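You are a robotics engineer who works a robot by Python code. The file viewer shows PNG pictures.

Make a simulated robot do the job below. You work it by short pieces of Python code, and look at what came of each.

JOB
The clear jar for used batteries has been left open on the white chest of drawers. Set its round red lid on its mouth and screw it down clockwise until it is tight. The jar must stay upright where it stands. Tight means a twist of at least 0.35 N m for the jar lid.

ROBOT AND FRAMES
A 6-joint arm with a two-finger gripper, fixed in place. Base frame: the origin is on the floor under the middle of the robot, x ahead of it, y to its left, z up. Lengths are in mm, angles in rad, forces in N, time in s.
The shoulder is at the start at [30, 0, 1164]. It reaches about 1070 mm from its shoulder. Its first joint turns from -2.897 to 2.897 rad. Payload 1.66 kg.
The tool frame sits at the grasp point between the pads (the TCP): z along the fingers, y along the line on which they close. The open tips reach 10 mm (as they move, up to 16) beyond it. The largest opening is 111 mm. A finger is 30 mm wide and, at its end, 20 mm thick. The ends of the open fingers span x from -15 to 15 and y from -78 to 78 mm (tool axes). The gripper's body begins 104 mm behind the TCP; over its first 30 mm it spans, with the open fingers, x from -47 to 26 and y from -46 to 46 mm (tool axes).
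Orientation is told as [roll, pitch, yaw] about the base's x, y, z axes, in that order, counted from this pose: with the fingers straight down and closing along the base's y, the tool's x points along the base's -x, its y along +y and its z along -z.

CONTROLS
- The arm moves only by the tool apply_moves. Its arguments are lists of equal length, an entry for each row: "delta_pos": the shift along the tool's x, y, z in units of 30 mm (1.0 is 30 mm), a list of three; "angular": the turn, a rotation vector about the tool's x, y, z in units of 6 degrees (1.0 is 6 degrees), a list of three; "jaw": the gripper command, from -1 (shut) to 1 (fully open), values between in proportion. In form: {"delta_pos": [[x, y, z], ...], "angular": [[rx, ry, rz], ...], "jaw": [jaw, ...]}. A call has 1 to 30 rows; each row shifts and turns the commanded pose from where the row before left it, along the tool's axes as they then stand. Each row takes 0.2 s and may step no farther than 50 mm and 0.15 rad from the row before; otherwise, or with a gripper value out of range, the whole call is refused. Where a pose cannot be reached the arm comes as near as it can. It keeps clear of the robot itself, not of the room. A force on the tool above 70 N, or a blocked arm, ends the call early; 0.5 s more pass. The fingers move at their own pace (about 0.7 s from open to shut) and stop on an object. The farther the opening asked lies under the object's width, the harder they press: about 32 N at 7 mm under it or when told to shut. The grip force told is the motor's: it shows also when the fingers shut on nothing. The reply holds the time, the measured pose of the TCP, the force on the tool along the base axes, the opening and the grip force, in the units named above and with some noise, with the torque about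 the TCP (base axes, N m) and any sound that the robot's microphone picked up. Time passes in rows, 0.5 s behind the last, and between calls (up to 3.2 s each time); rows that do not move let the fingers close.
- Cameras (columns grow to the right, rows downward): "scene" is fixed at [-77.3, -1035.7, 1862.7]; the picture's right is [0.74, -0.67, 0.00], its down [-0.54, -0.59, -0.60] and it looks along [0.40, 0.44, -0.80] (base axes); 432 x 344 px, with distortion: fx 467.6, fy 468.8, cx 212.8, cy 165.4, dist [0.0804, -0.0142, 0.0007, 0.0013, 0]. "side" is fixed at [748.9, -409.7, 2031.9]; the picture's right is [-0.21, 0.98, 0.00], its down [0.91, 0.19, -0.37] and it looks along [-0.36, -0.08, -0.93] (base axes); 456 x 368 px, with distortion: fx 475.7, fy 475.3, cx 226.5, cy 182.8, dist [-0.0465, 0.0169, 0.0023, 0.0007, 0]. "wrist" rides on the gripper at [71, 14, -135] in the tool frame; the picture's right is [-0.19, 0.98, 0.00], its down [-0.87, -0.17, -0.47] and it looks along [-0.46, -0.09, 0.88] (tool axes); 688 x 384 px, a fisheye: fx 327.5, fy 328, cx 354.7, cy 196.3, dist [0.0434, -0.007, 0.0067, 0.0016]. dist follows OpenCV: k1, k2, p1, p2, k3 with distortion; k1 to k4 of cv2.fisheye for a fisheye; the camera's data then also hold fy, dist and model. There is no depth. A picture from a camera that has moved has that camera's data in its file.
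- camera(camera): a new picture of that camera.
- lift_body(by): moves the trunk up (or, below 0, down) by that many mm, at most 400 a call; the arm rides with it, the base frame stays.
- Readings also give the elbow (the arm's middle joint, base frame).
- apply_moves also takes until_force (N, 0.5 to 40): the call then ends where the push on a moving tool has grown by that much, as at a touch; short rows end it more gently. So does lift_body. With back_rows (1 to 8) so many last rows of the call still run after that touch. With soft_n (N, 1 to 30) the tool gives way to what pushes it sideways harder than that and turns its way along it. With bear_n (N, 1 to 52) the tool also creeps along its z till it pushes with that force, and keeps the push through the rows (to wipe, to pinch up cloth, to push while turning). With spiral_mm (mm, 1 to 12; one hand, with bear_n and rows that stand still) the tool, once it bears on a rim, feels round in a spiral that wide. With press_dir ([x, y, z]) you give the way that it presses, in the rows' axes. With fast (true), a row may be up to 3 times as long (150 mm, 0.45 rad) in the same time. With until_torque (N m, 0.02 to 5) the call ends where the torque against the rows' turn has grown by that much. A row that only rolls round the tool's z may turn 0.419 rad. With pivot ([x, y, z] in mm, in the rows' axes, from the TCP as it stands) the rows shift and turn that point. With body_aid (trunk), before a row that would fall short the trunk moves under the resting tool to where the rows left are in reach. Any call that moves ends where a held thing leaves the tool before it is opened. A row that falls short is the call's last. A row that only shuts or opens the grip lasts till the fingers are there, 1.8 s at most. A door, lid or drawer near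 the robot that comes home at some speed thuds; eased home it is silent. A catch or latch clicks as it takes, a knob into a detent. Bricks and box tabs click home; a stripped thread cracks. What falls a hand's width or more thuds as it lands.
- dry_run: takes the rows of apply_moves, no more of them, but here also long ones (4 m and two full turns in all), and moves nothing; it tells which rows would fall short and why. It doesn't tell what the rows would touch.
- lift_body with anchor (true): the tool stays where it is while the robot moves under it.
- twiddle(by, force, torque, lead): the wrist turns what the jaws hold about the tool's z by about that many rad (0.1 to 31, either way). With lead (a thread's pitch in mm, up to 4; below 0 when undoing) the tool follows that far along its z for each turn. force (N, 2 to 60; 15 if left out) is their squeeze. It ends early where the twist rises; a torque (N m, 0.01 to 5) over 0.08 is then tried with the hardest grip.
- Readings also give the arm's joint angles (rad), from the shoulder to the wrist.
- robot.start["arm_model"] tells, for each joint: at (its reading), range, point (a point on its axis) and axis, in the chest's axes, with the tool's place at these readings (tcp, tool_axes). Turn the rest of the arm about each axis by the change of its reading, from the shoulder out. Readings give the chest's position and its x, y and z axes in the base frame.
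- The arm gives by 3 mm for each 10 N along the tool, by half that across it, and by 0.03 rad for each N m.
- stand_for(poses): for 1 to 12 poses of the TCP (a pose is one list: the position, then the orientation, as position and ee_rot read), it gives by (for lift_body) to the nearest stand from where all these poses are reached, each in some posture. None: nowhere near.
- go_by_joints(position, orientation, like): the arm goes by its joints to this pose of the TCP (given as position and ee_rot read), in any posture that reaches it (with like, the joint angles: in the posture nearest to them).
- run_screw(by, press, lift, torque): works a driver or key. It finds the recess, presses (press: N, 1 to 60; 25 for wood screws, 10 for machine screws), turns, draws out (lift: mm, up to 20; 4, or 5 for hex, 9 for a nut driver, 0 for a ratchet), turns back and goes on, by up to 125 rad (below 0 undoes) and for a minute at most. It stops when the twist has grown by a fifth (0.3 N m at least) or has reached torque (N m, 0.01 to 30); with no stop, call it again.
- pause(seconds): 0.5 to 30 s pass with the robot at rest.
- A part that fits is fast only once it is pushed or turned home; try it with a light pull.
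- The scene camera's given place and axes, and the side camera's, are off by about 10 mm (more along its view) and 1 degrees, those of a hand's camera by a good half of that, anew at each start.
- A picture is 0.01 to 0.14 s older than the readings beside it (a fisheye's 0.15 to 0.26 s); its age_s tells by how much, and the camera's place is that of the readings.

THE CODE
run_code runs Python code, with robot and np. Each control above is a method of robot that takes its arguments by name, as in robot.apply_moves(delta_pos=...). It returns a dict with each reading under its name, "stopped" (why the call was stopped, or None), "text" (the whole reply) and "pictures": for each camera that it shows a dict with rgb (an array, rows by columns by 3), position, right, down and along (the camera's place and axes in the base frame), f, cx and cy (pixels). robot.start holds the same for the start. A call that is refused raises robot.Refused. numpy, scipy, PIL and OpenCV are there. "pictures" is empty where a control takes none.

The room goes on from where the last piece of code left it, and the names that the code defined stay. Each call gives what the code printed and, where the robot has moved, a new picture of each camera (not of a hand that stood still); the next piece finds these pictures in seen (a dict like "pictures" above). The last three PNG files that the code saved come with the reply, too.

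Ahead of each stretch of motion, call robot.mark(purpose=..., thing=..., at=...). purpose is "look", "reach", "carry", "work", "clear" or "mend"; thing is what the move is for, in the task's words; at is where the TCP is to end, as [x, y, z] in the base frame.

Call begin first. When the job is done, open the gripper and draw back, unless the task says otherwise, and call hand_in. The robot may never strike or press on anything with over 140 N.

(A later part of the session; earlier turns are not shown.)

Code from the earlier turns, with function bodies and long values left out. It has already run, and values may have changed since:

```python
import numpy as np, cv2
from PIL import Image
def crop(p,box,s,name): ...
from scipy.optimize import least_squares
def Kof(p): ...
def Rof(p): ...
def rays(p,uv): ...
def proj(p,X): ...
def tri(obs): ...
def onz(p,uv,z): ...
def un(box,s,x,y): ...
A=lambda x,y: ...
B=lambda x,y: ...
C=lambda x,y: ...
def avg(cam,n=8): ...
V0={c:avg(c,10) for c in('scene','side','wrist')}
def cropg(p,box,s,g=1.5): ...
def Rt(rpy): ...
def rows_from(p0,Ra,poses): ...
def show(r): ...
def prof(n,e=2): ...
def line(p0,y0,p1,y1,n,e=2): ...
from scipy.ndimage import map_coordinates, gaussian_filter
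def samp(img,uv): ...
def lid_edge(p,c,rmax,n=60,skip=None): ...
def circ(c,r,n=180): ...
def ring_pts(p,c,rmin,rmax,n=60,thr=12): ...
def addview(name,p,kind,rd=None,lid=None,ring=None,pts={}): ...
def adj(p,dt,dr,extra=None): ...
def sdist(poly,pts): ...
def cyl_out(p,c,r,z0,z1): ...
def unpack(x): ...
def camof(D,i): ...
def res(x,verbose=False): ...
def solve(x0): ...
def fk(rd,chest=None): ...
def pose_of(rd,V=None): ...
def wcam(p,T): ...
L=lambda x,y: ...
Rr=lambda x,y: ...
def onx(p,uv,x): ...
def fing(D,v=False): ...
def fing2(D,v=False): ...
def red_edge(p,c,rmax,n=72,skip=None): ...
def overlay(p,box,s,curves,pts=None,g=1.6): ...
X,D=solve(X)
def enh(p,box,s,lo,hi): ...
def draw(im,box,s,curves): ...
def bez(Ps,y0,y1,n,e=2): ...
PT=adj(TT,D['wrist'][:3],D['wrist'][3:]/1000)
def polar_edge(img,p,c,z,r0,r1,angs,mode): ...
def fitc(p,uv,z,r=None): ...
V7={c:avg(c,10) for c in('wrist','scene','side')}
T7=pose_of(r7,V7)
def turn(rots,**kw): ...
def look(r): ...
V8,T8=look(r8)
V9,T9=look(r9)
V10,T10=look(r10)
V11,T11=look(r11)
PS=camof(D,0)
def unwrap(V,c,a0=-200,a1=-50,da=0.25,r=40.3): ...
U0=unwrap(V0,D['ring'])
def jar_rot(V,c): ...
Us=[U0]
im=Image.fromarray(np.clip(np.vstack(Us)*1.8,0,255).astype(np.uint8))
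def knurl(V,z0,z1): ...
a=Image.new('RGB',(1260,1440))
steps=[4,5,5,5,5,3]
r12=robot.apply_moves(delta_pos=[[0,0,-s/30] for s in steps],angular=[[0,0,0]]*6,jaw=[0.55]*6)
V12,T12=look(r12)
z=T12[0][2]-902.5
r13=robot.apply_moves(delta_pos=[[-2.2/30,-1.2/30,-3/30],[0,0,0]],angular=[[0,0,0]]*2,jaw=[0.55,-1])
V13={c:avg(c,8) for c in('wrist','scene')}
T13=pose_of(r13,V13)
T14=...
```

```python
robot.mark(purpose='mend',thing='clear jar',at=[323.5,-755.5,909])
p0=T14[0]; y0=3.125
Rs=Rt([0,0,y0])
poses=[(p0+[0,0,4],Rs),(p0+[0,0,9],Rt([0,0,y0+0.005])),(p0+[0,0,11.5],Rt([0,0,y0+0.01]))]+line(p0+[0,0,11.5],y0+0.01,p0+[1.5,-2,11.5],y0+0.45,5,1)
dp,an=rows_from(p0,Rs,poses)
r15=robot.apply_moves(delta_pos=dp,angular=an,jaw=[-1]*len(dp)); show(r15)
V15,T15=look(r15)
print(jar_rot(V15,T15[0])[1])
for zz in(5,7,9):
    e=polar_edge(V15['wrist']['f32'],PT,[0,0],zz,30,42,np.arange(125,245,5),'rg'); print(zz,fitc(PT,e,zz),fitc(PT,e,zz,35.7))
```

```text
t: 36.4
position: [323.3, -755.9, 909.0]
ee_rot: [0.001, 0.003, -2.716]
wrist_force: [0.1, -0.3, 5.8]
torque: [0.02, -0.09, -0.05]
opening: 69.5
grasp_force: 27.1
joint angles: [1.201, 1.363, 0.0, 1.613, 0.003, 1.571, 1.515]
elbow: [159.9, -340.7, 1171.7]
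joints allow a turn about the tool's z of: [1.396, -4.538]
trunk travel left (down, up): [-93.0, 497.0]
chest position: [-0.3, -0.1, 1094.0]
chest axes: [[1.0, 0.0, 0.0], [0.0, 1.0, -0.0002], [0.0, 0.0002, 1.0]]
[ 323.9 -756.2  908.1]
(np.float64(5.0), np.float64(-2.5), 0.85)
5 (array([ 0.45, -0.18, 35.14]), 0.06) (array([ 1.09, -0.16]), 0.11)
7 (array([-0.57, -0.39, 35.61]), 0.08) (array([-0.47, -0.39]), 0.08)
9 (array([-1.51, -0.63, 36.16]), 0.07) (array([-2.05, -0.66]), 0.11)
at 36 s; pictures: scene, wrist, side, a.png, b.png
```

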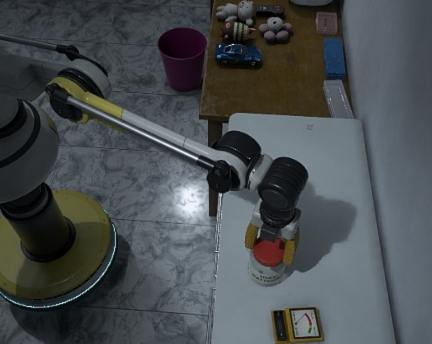

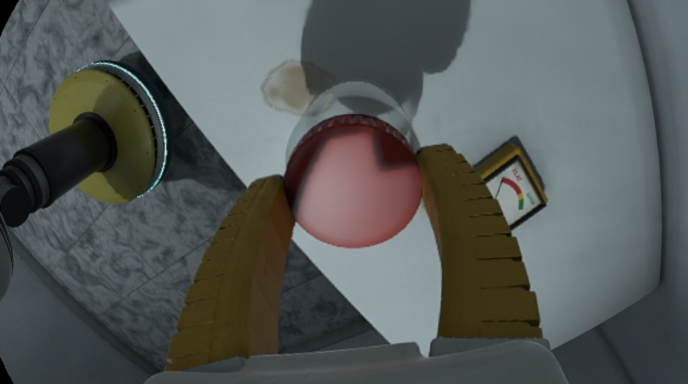

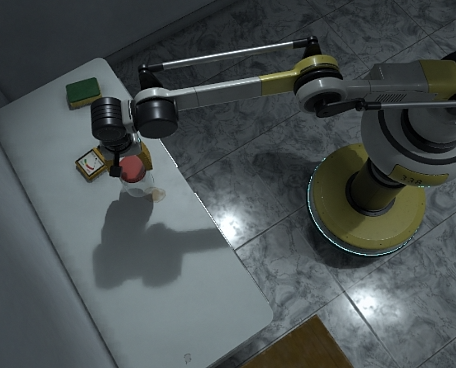

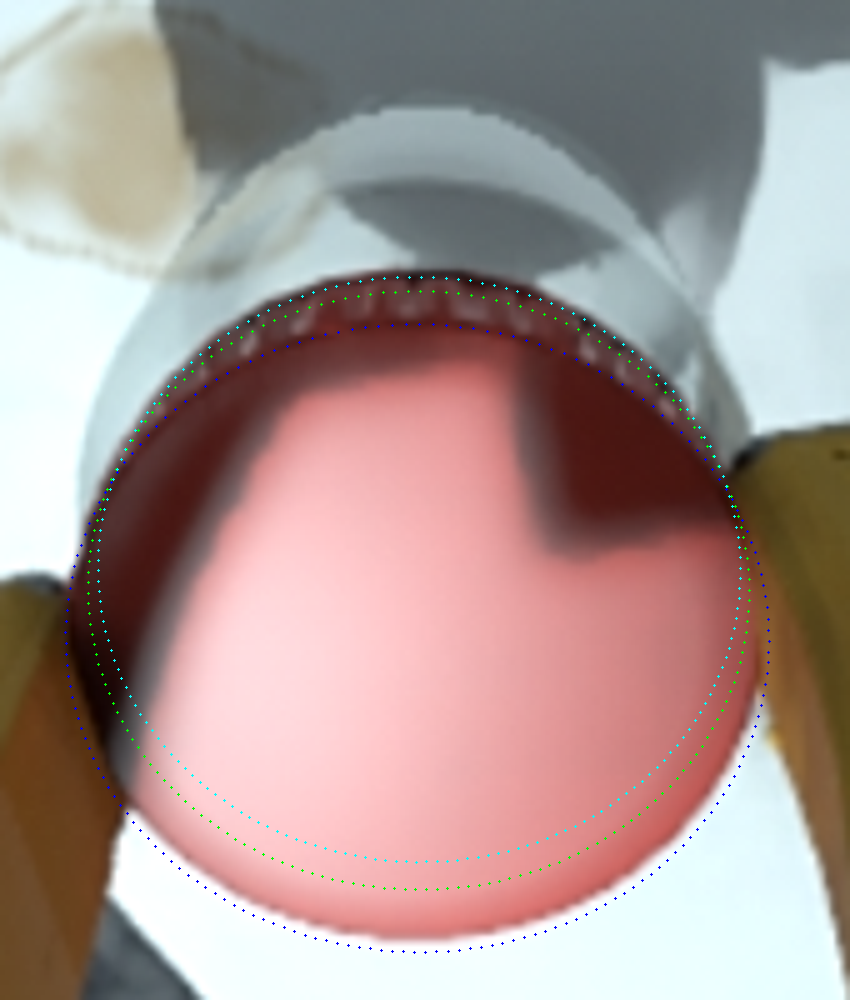

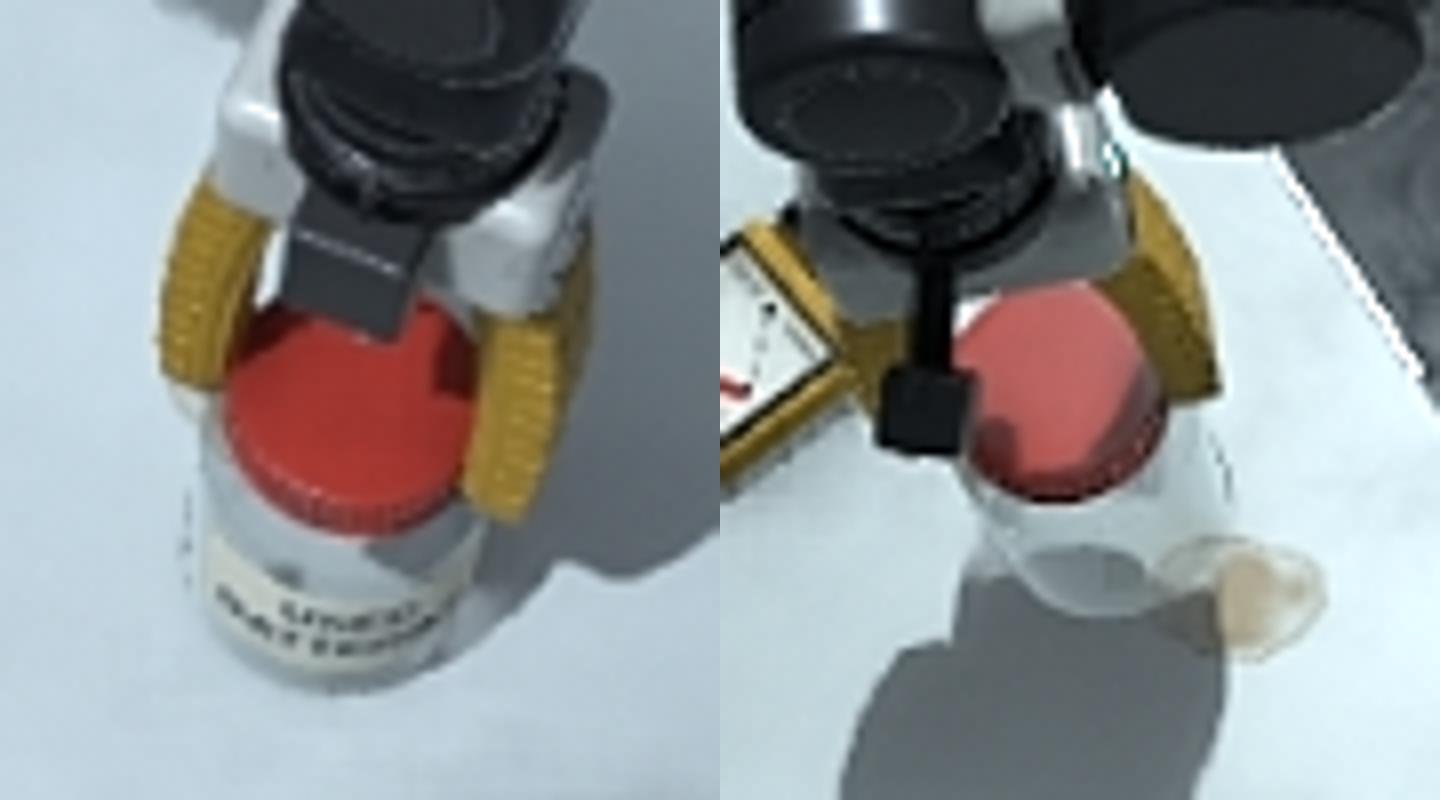

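```python
robot.mark(purpose='reach',thing='round red lid',at=[323.7,-755.8,919])
J=-0.063
r16=robot.apply_moves(delta_pos=[[0,0,0],[-0.4/30,-0.3/30,-7/30],[0,0,-7/30],[0,0,-3.5/30],[0,0,0]],angular=[[0,0,0]]*5,jaw=[0.44]*4+[J]); show(r16)
V16,T16=look(r16)
print(jar_rot(V16,T15[0])[1])
for zz in(19,21,23):
    e=polar_edge(V16['wrist']['f32'],PT,[0,0],zz,30,42,np.arange(155,215,3),'rg'); print(zz,fitc(PT,e,zz),fitc(PT,e,zz,35.7))
```

```text
t: 39.1
position: [322.3, -756.6, 924.2]
ee_rot: [-0.001, 0.001, -2.716]
wrist_force: [-1.0, 0.0, -0.1]
torque: [-0.03, 0.04, 0.0]
opening: 52.7
grasp_force: 1.9
joint angles: [1.203, 1.365, 0.0, 1.564, 0.002, 1.573, 1.513]
elbow: [163.7, -345.5, 1171.7]
joints allow a turn about the tool's z of: [1.396, -4.538]
trunk travel left (down, up): [-93.0, 497.0]
chest position: [-0.3, -0.3, 1094.0]
chest axes: [[1.0, 0.0, 0.0], [0.0, 1.0, 0.0], [0.0, 0.0, 1.0]]
[ 322.4 -756.8  923.7]
(np.float64(5.25), np.float64(-2.0), 0.83)
19 (array([ 2.52, -0.52, 35.16]), 0.06) (array([ 3.09, -0.49]), 0.06)
21 (array([ 1.38, -0.76, 35.35]), 0.06) (array([ 1.75, -0.74]), 0.06)
23 (array([ 0.34, -1.01, 35.64]), 0.07) (array([ 0.4 , -1.01]), 0.07)
at 39 s; pictures: scene, wrist, side, a.png, b.png
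```

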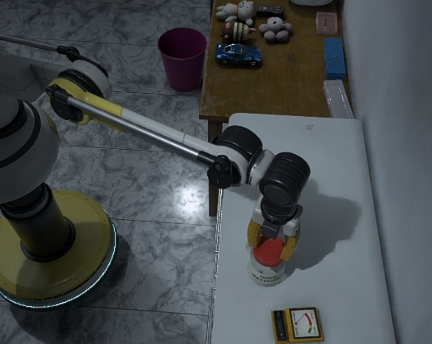

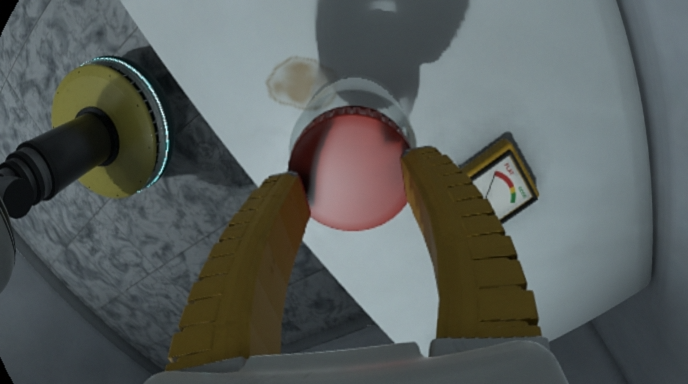

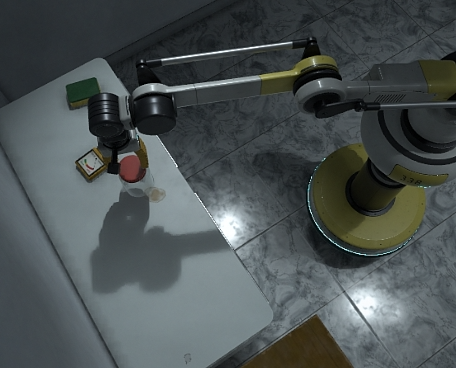

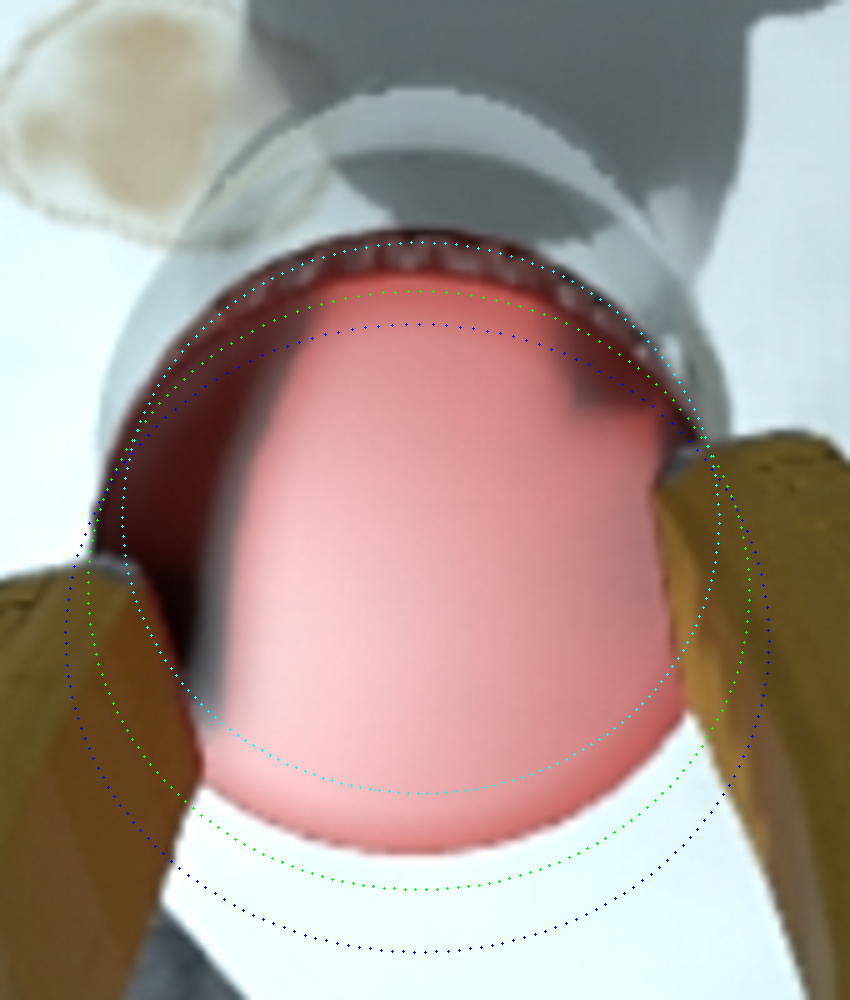

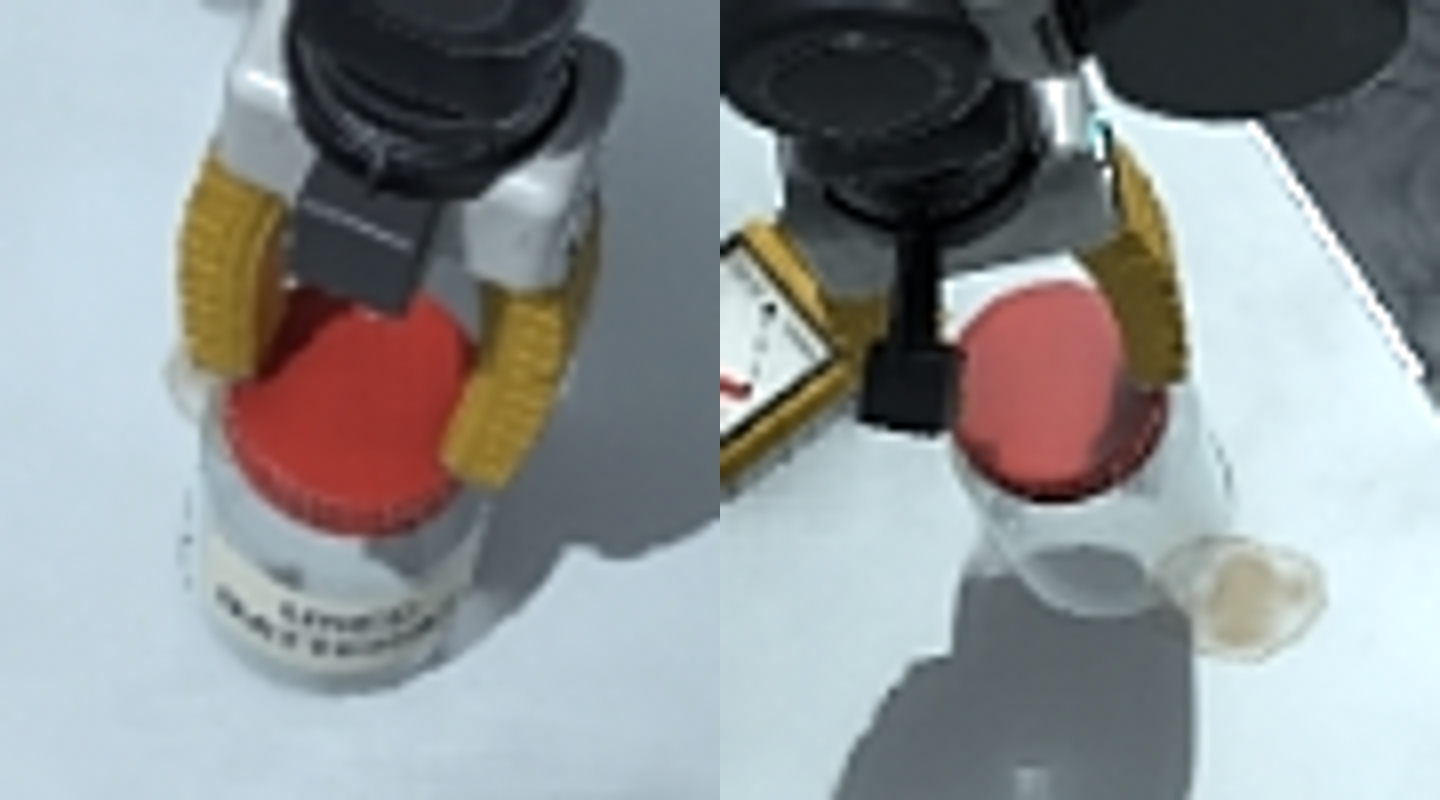

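```python
robot.mark(purpose='work',thing='round red lid',at=[323.7,-756,917])
steps=[3,3,3.5,3.5,3.5,3.5,3]
dp=[[0,0,s/30] for s in steps]; dp[0][0]=0.8/30; dp[0][1]=-0.6/30
r17=robot.apply_moves(delta_pos=dp,angular=[[0,0,0]]*len(dp),jaw=[J]*len(dp)); show(r17)
V17,T17=look(r17)
```

```text
t: 41.2
position: [322.4, -755.9, 920.0]
ee_rot: [0.007, 0.002, -2.716]
wrist_force: [0.9, -3.7, 43.5]
torque: [-0.21, -0.1, 0.0]
opening: 54.5
grasp_force: 11.9
joint angles: [1.203, 1.354, 0.0, 1.595, 0.002, 1.567, 1.515]
elbow: [163.8, -343.0, 1175.8]
joints allow a turn about the tool's z of: [1.396, -4.538]
trunk travel left (down, up): [-93.0, 497.0]
chest position: [-2.1, 3.4, 1095.5]
chest axes: [[1.0, 0.0, 0.0013], [0.0, 1.0, -0.003], [-0.0013, 0.003, 1.0]]
[ 322.5 -756.2  918.5]
at 41 s; pictures: scene, wrist, side, a.png, b.png
```

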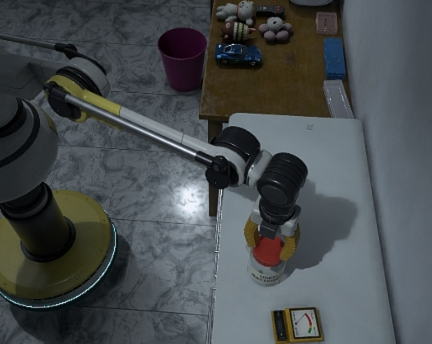

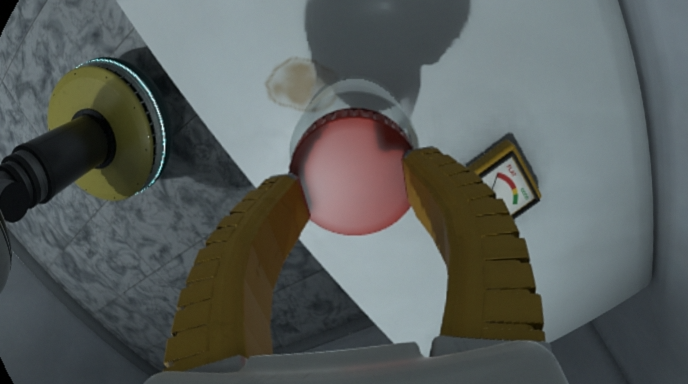

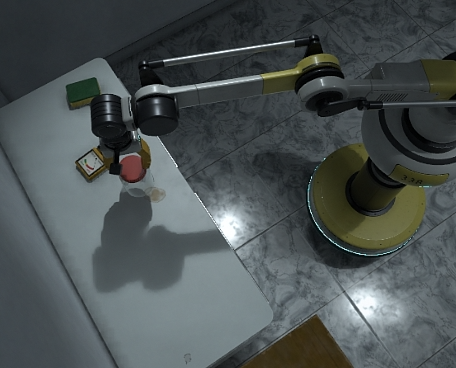

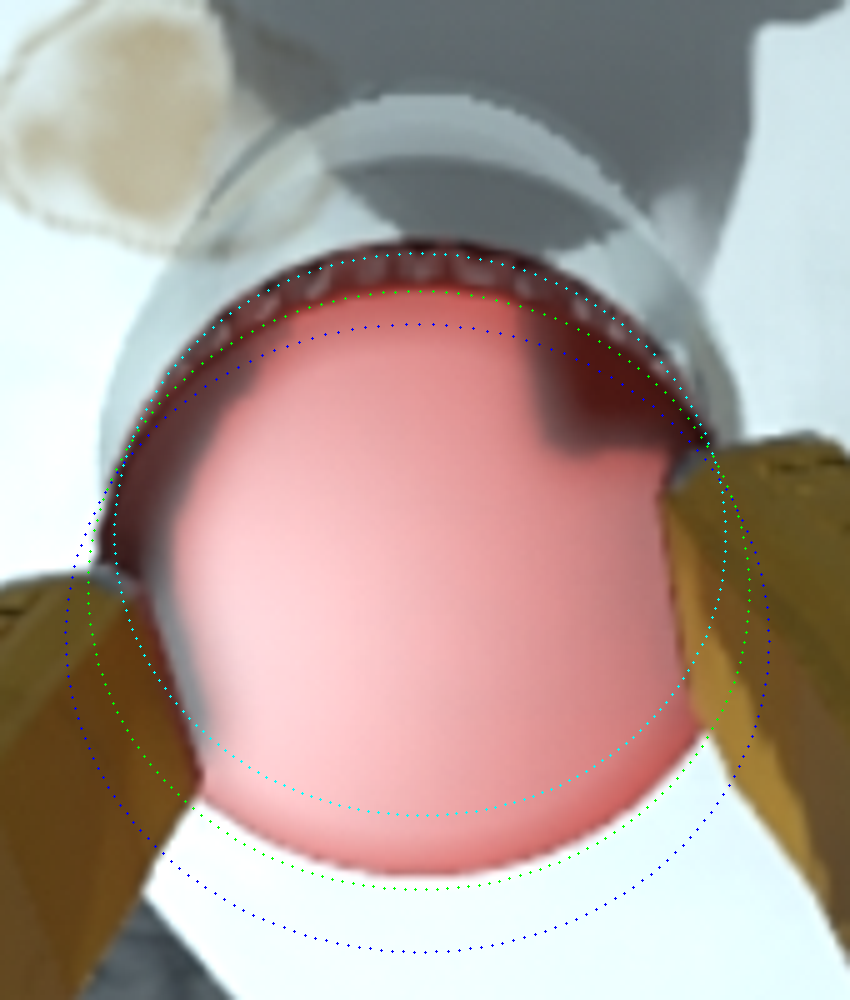

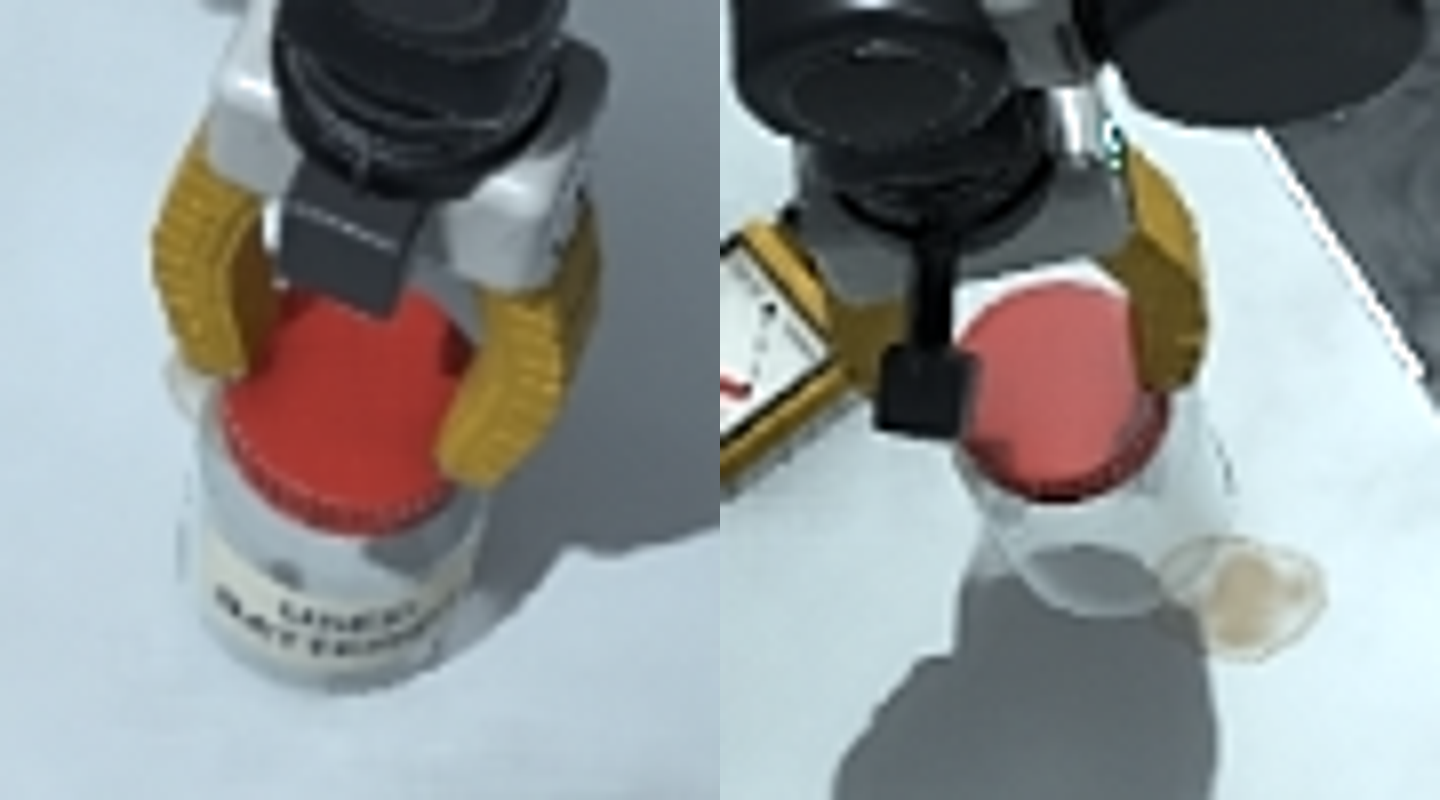

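```python
rots=[0.03]*6
r18=robot.apply_moves(delta_pos=[[0,0,0]]*len(rots),angular=[[0,0,a/np.radians(6)] for a in rots],jaw=[J]*len(rots),bear_n=46,until_torque=0.7); show(r18)
V18,T18=look(r18)
print(jar_rot(V17,T15[0])[1],jar_rot(V18,T15[0])[1])
Image.fromarray(np.clip(np.vstack([knurl(V17,10,36),knurl(V18,10,36)])*2.5,0,255).astype(np.uint8)).save('c.png')
```

```text
t: 44.1
position: [322.5, -755.1, 919.3]
ee_rot: [0.013, 0.0, -2.887]
wrist_force: [0.7, -2.6, 46.1]
torque: [-0.17, -0.08, 0.32]
opening: 55.4
grasp_force: 13.4
joint angles: [1.201, 1.333, 0.0, 1.62, -0.002, 1.562, 1.686]
elbow: [160.3, -340.7, 1184.1]
joints allow a turn about the tool's z of: [1.222, -4.712]
trunk travel left (down, up): [-93.0, 497.0]
chest position: [-2.2, 3.6, 1095.5]
chest axes: [[1.0, 0.0, 0.0014], [0.0, 1.0, -0.0032], [-0.0014, 0.0032, 1.0]]
[ 322.4 -755.2  918.2]
(np.float64(4.25), np.float64(-2.5), 0.86) (np.float64(-0.5), np.float64(-1.5), 0.73)
at 44 s; pictures: scene, wrist, side, a.png, b.png, c.png
```

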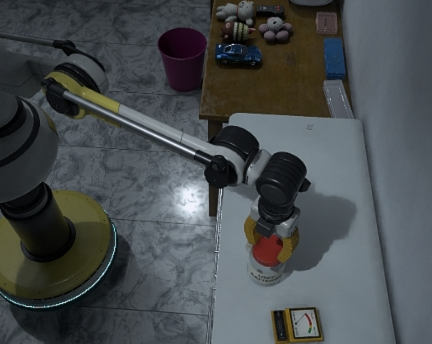

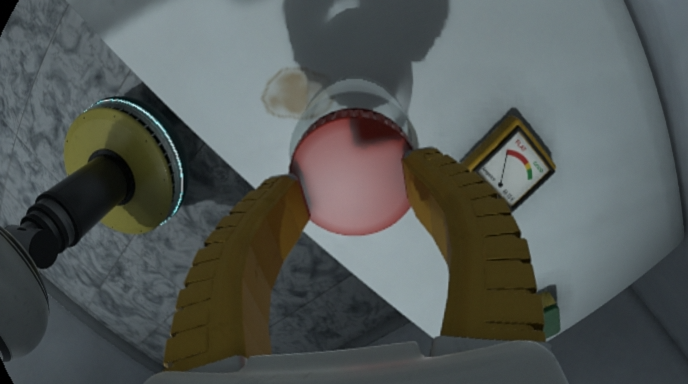

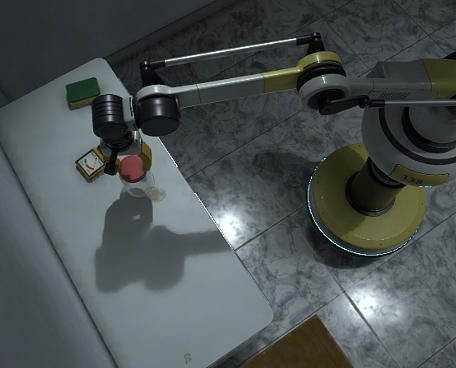

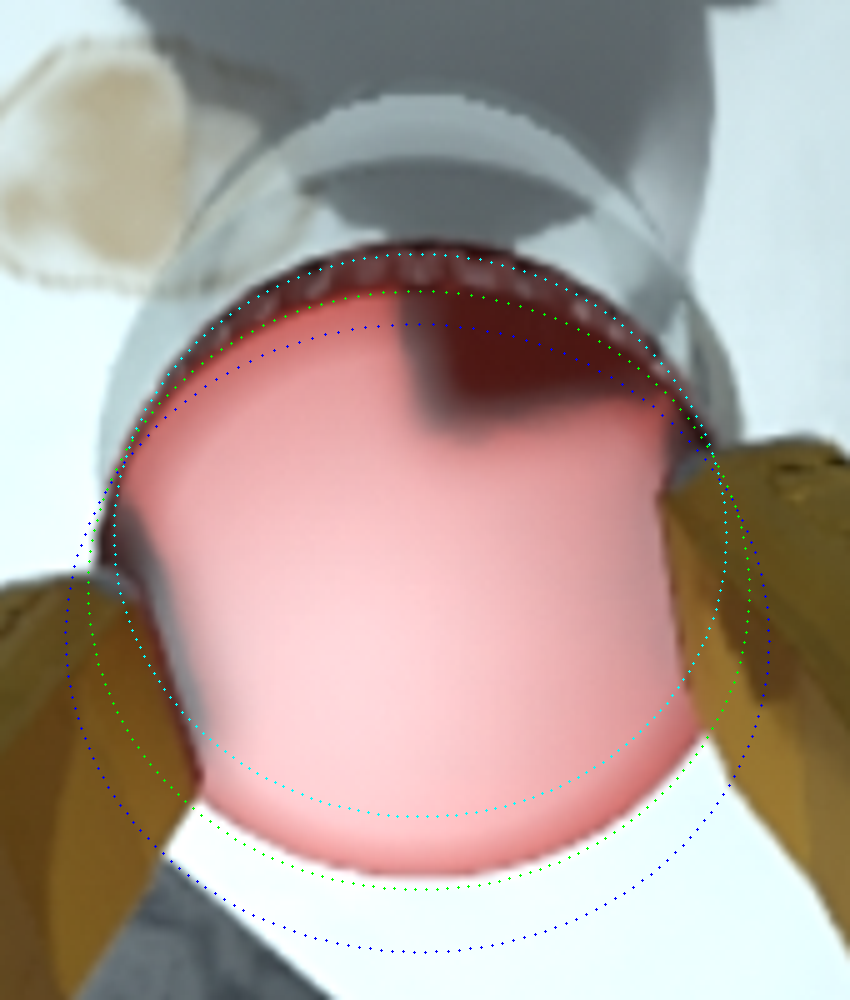

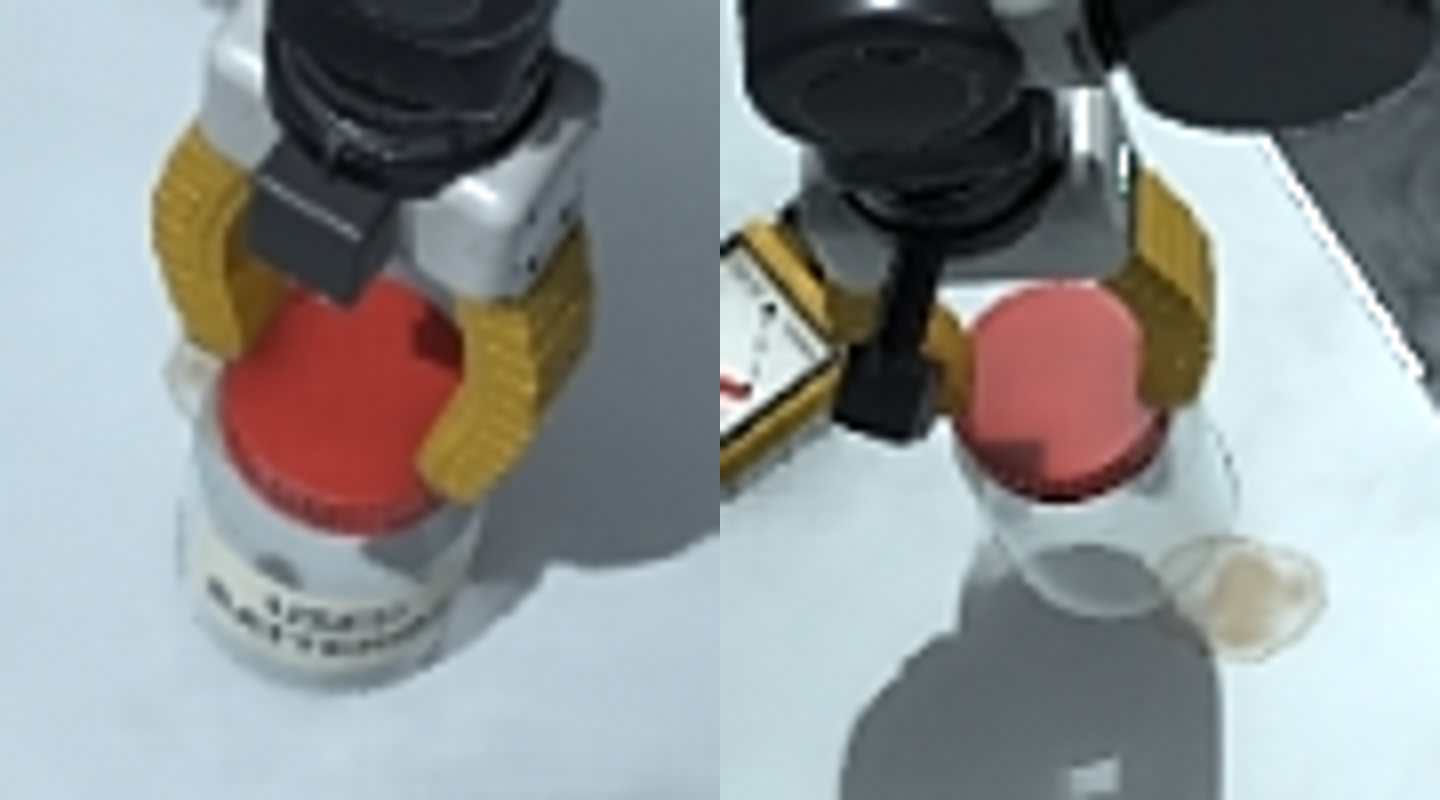

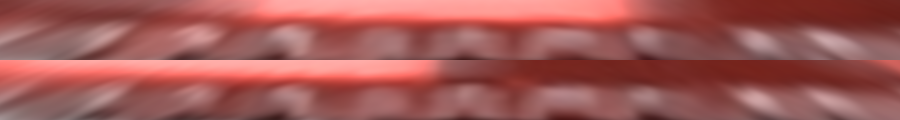

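```python
def lid_c_scene(V):
    p=dict(PS); p['f32']=V['scene']['f32']
    c0=proj(PS,[323,-755.5,898])[0]
    f=p['f32']; red=f[...,0]-f[...,1]
    pts=[]
    for a in np.radians(np.arange(70,185,5)):
        d=np.array([np.cos(a),np.sin(a)]); t=np.arange(12,23,0.05); uv=c0+t[:,None]*d
        g=gaussian_filter(samp(f[...,1]+f[...,2],uv),10,order=1); pts.append(uv[g.argmax()])
    pts=np.array(pts)
    s=least_squares(lambda c:sdist(cyl_out(PS,c,35.5,885.5,902.5),pts),[323,-755.5],loss='soft_l1',f_scale=.3)
    return s.x
for n,V,T in(('15',V15,T15),('16',V16,T16),('17',V17,T17),('18',V18,T18)):
    c=lid_c_scene(V); print(n,np.round(c,1),jar_rot(V,c)[1],jar_rot(V,T[0])[1])
rp=robot.pause(seconds=0.5); show(rp)
```

```text
15 [ 324.6 -754.8] (np.float64(6.25), np.float64(0.5), 0.85) (np.float64(5.0), np.float64(-2.5), 0.85)
16 [ 324.3 -754.6] (np.float64(6.75), np.float64(1.0), 0.83) (np.float64(5.75), np.float64(-5.5), 0.84)
17 [ 324.1 -754.2] (np.float64(6.25), np.float64(1.0), 0.86) (np.float64(5.25), np.float64(-4.5), 0.87)
18 [ 323.9 -753.8] (np.float64(2.25), np.float64(1.5), 0.77) (np.float64(1.75), np.float64(-3.5), 0.77)
t: 44.6
position: [322.4, -755.1, 919.3]
ee_rot: [0.011, 0.001, -2.894]
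wrist_force: [2.0, -1.6, 45.5]
mean force: [1.17, -2.75, 46.37]
torque: [-0.2, -0.09, 0.19]
opening: 55.4
grasp_force: 13.4
joint angles: [1.201, 1.335, 0.0, 1.62, 0.0, 1.562, 1.691]
elbow: [160.3, -340.7, 1184.1]
trunk travel left (down, up): [-93.0, 497.0]
chest position: [-2.1, 3.7, 1095.5]
chest axes: [[1.0, 0.0, 0.0014], [0.0, 1.0, -0.0032], [-0.0014, 0.0032, 1.0]]
at 45 s; pictures: scene, wrist, side
```

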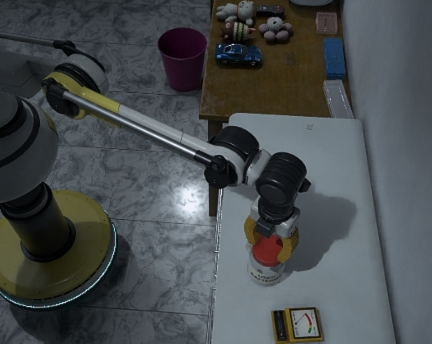

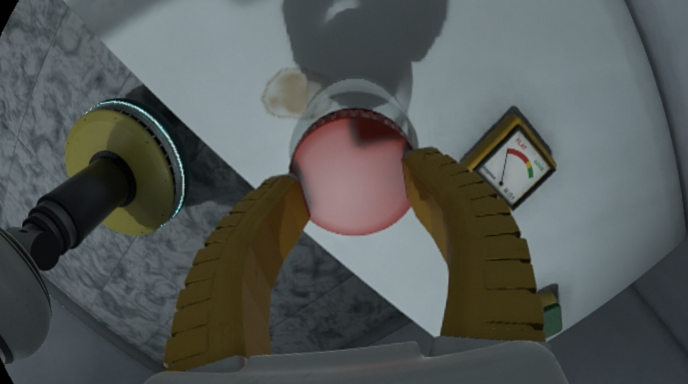

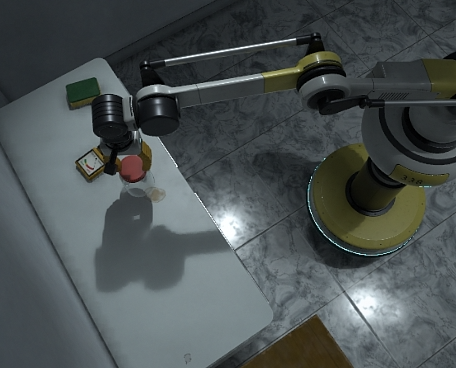

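```python
rp=robot.pause(seconds=0.5); base=rp['torque'][2]; print(rp['t'],rp['torque'])
rots=[0.03]*7
ut=float(np.clip(0.46-base,0.3,0.42)); print('until',ut)
r19=robot.apply_moves(delta_pos=[[0,0,0]]*len(rots),angular=[[0,0,a/np.radians(6)] for a in rots],jaw=[J]*len(rots),bear_n=49,until_torque=ut); show(r19)
V19,T19=look(r19)
c=lid_c_scene(V19); print(c,jar_rot(V19,c)[1])
```

```text
45.1 [-0.17, -0.09, 0.06]
until 0.4
t: 46.2
position: [321.8, -754.6, 921.9]
ee_rot: [0.01, 0.005, -2.919]
wrist_force: [0.8, -1.5, 14.0]
torque: [-0.01, -0.01, -0.04]
opening: 52.2
grasp_force: 4.0
joint angles: [1.201, 1.33, 0.0, 1.611, 0.002, 1.562, 1.717]
elbow: [162.6, -337.1, 1184.5]
joints allow a turn about the tool's z of: [1.222, -4.712]
trunk travel left (down, up): [-93.0, 497.0]
chest position: [0.7, 1.7, 1096.1]
chest axes: [[1.0, 0.0, 0.0004], [0.0, 1.0, -0.0012], [-0.0004, 0.0012, 1.0]]
stopped in row 3: the torque grew by the amount asked; the commanded pose is now the measured one
[ 322.8 -755.4  921.8]
[ 324.47605592 -754.59254781] (np.float64(1.75), np.float64(2.5), 0.81)
at 46 s; pictures: scene, wrist, side, a.png, b.png
```

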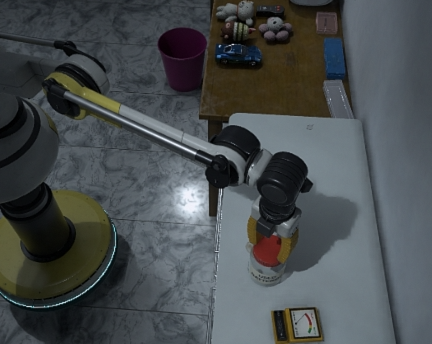

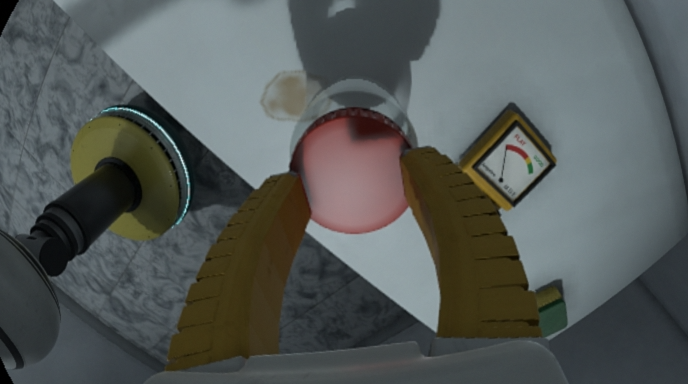

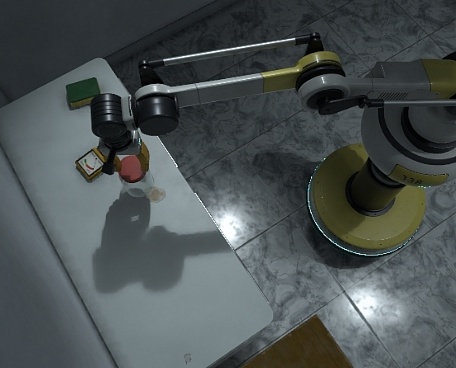

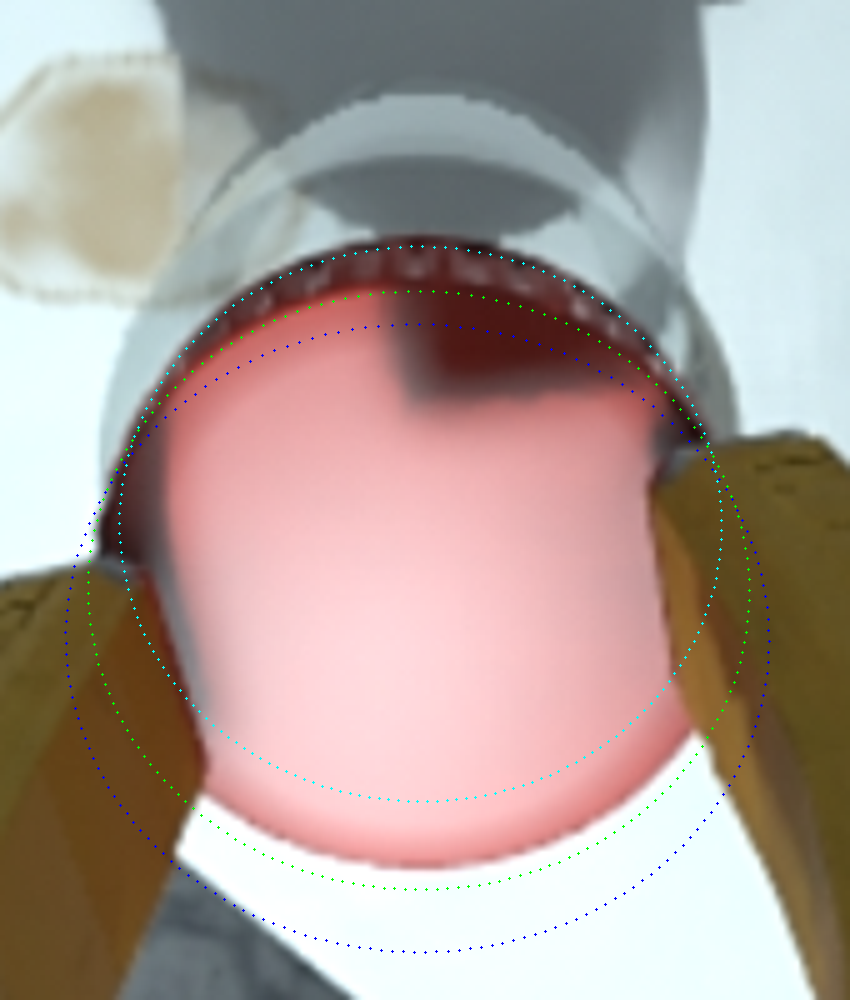

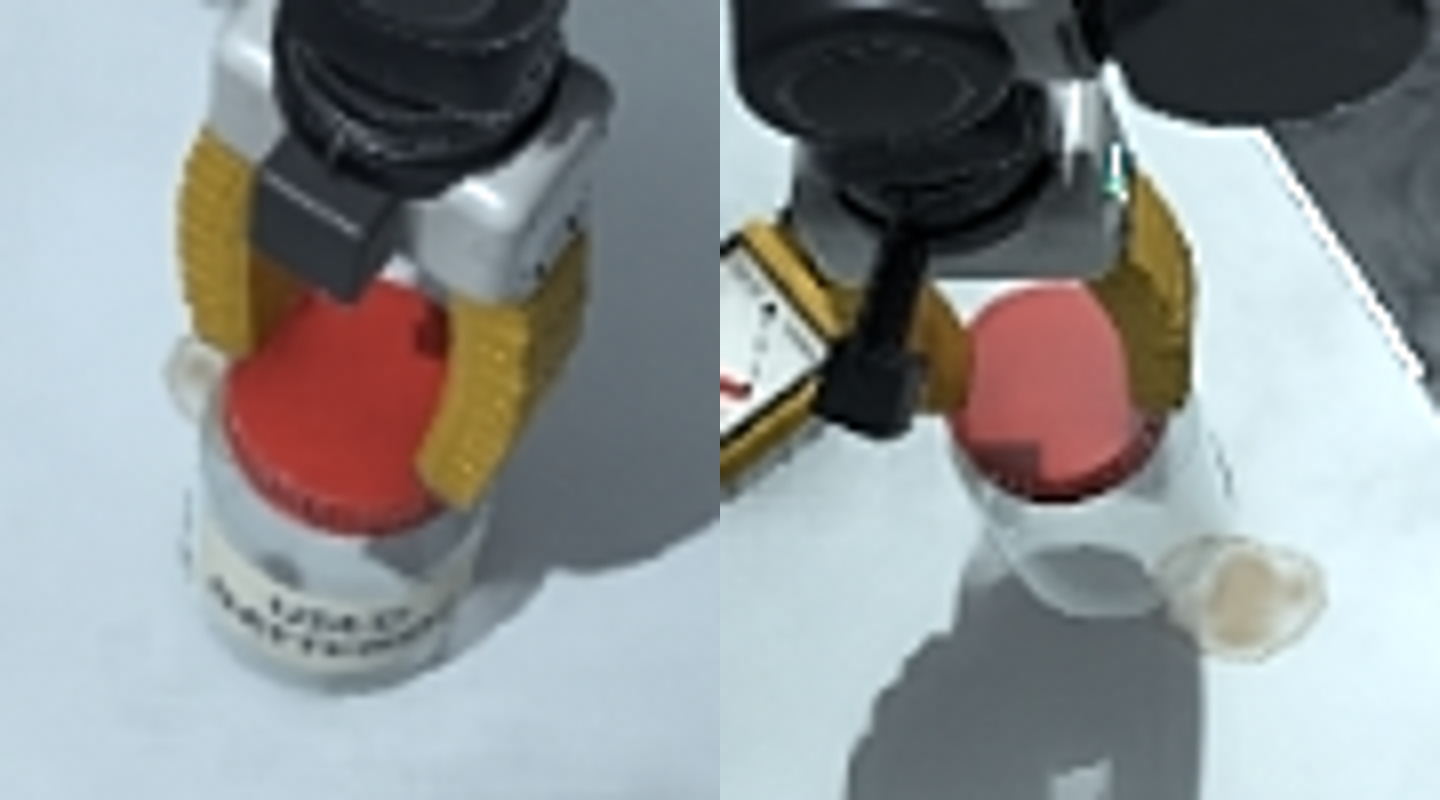

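```python
rots=[0]*4+[0.03]*6
r20=robot.apply_moves(delta_pos=[[0,0,0]]*len(rots),angular=[[0,0,a/np.radians(6)] for a in rots],jaw=[J]*len(rots),bear_n=50,until_torque=0.6); show(r20)
V20,T20=look(r20)
c=lid_c_scene(V20); print(c,jar_rot(V20,c)[1])
Image.fromarray(np.clip(np.vstack([knurl(V19,12,38),knurl(V20,12,38)])*2.5,0,255).astype(np.uint8)).save('c.png')
```

```text
t: 48.8
position: [324.6, -757.4, 917.4]
ee_rot: [0.085, 0.01, -3.019]
wrist_force: [1.0, -2.2, 16.6]
torque: [-0.64, -0.11, 0.03]
opening: 54.4
grasp_force: 13.8
joint angles: [1.196, 1.218, 0.0, 1.74, -0.012, 1.487, 1.826]
elbow: [158.3, -327.0, 1221.7]
joints allow a turn about the tool's z of: [1.047, -4.712]
trunk travel left (down, up): [-93.0, 497.0]
chest position: [0.7, 1.2, 1096.2]
chest axes: [[1.0, 0.0, 0.0004], [0.0, 1.0, -0.0007], [-0.0004, 0.0007, 1.0]]
stopped in row 9: the held thing left the tool; the commanded pose is now the measured one
[ 324.7 -757.2  918.4]
[ 327.42614421 -761.29948195] (np.float64(-10.0), np.float64(-2.5), 0.76)
at 49 s; pictures: scene, wrist, side, a.png, b.png, c.png
```

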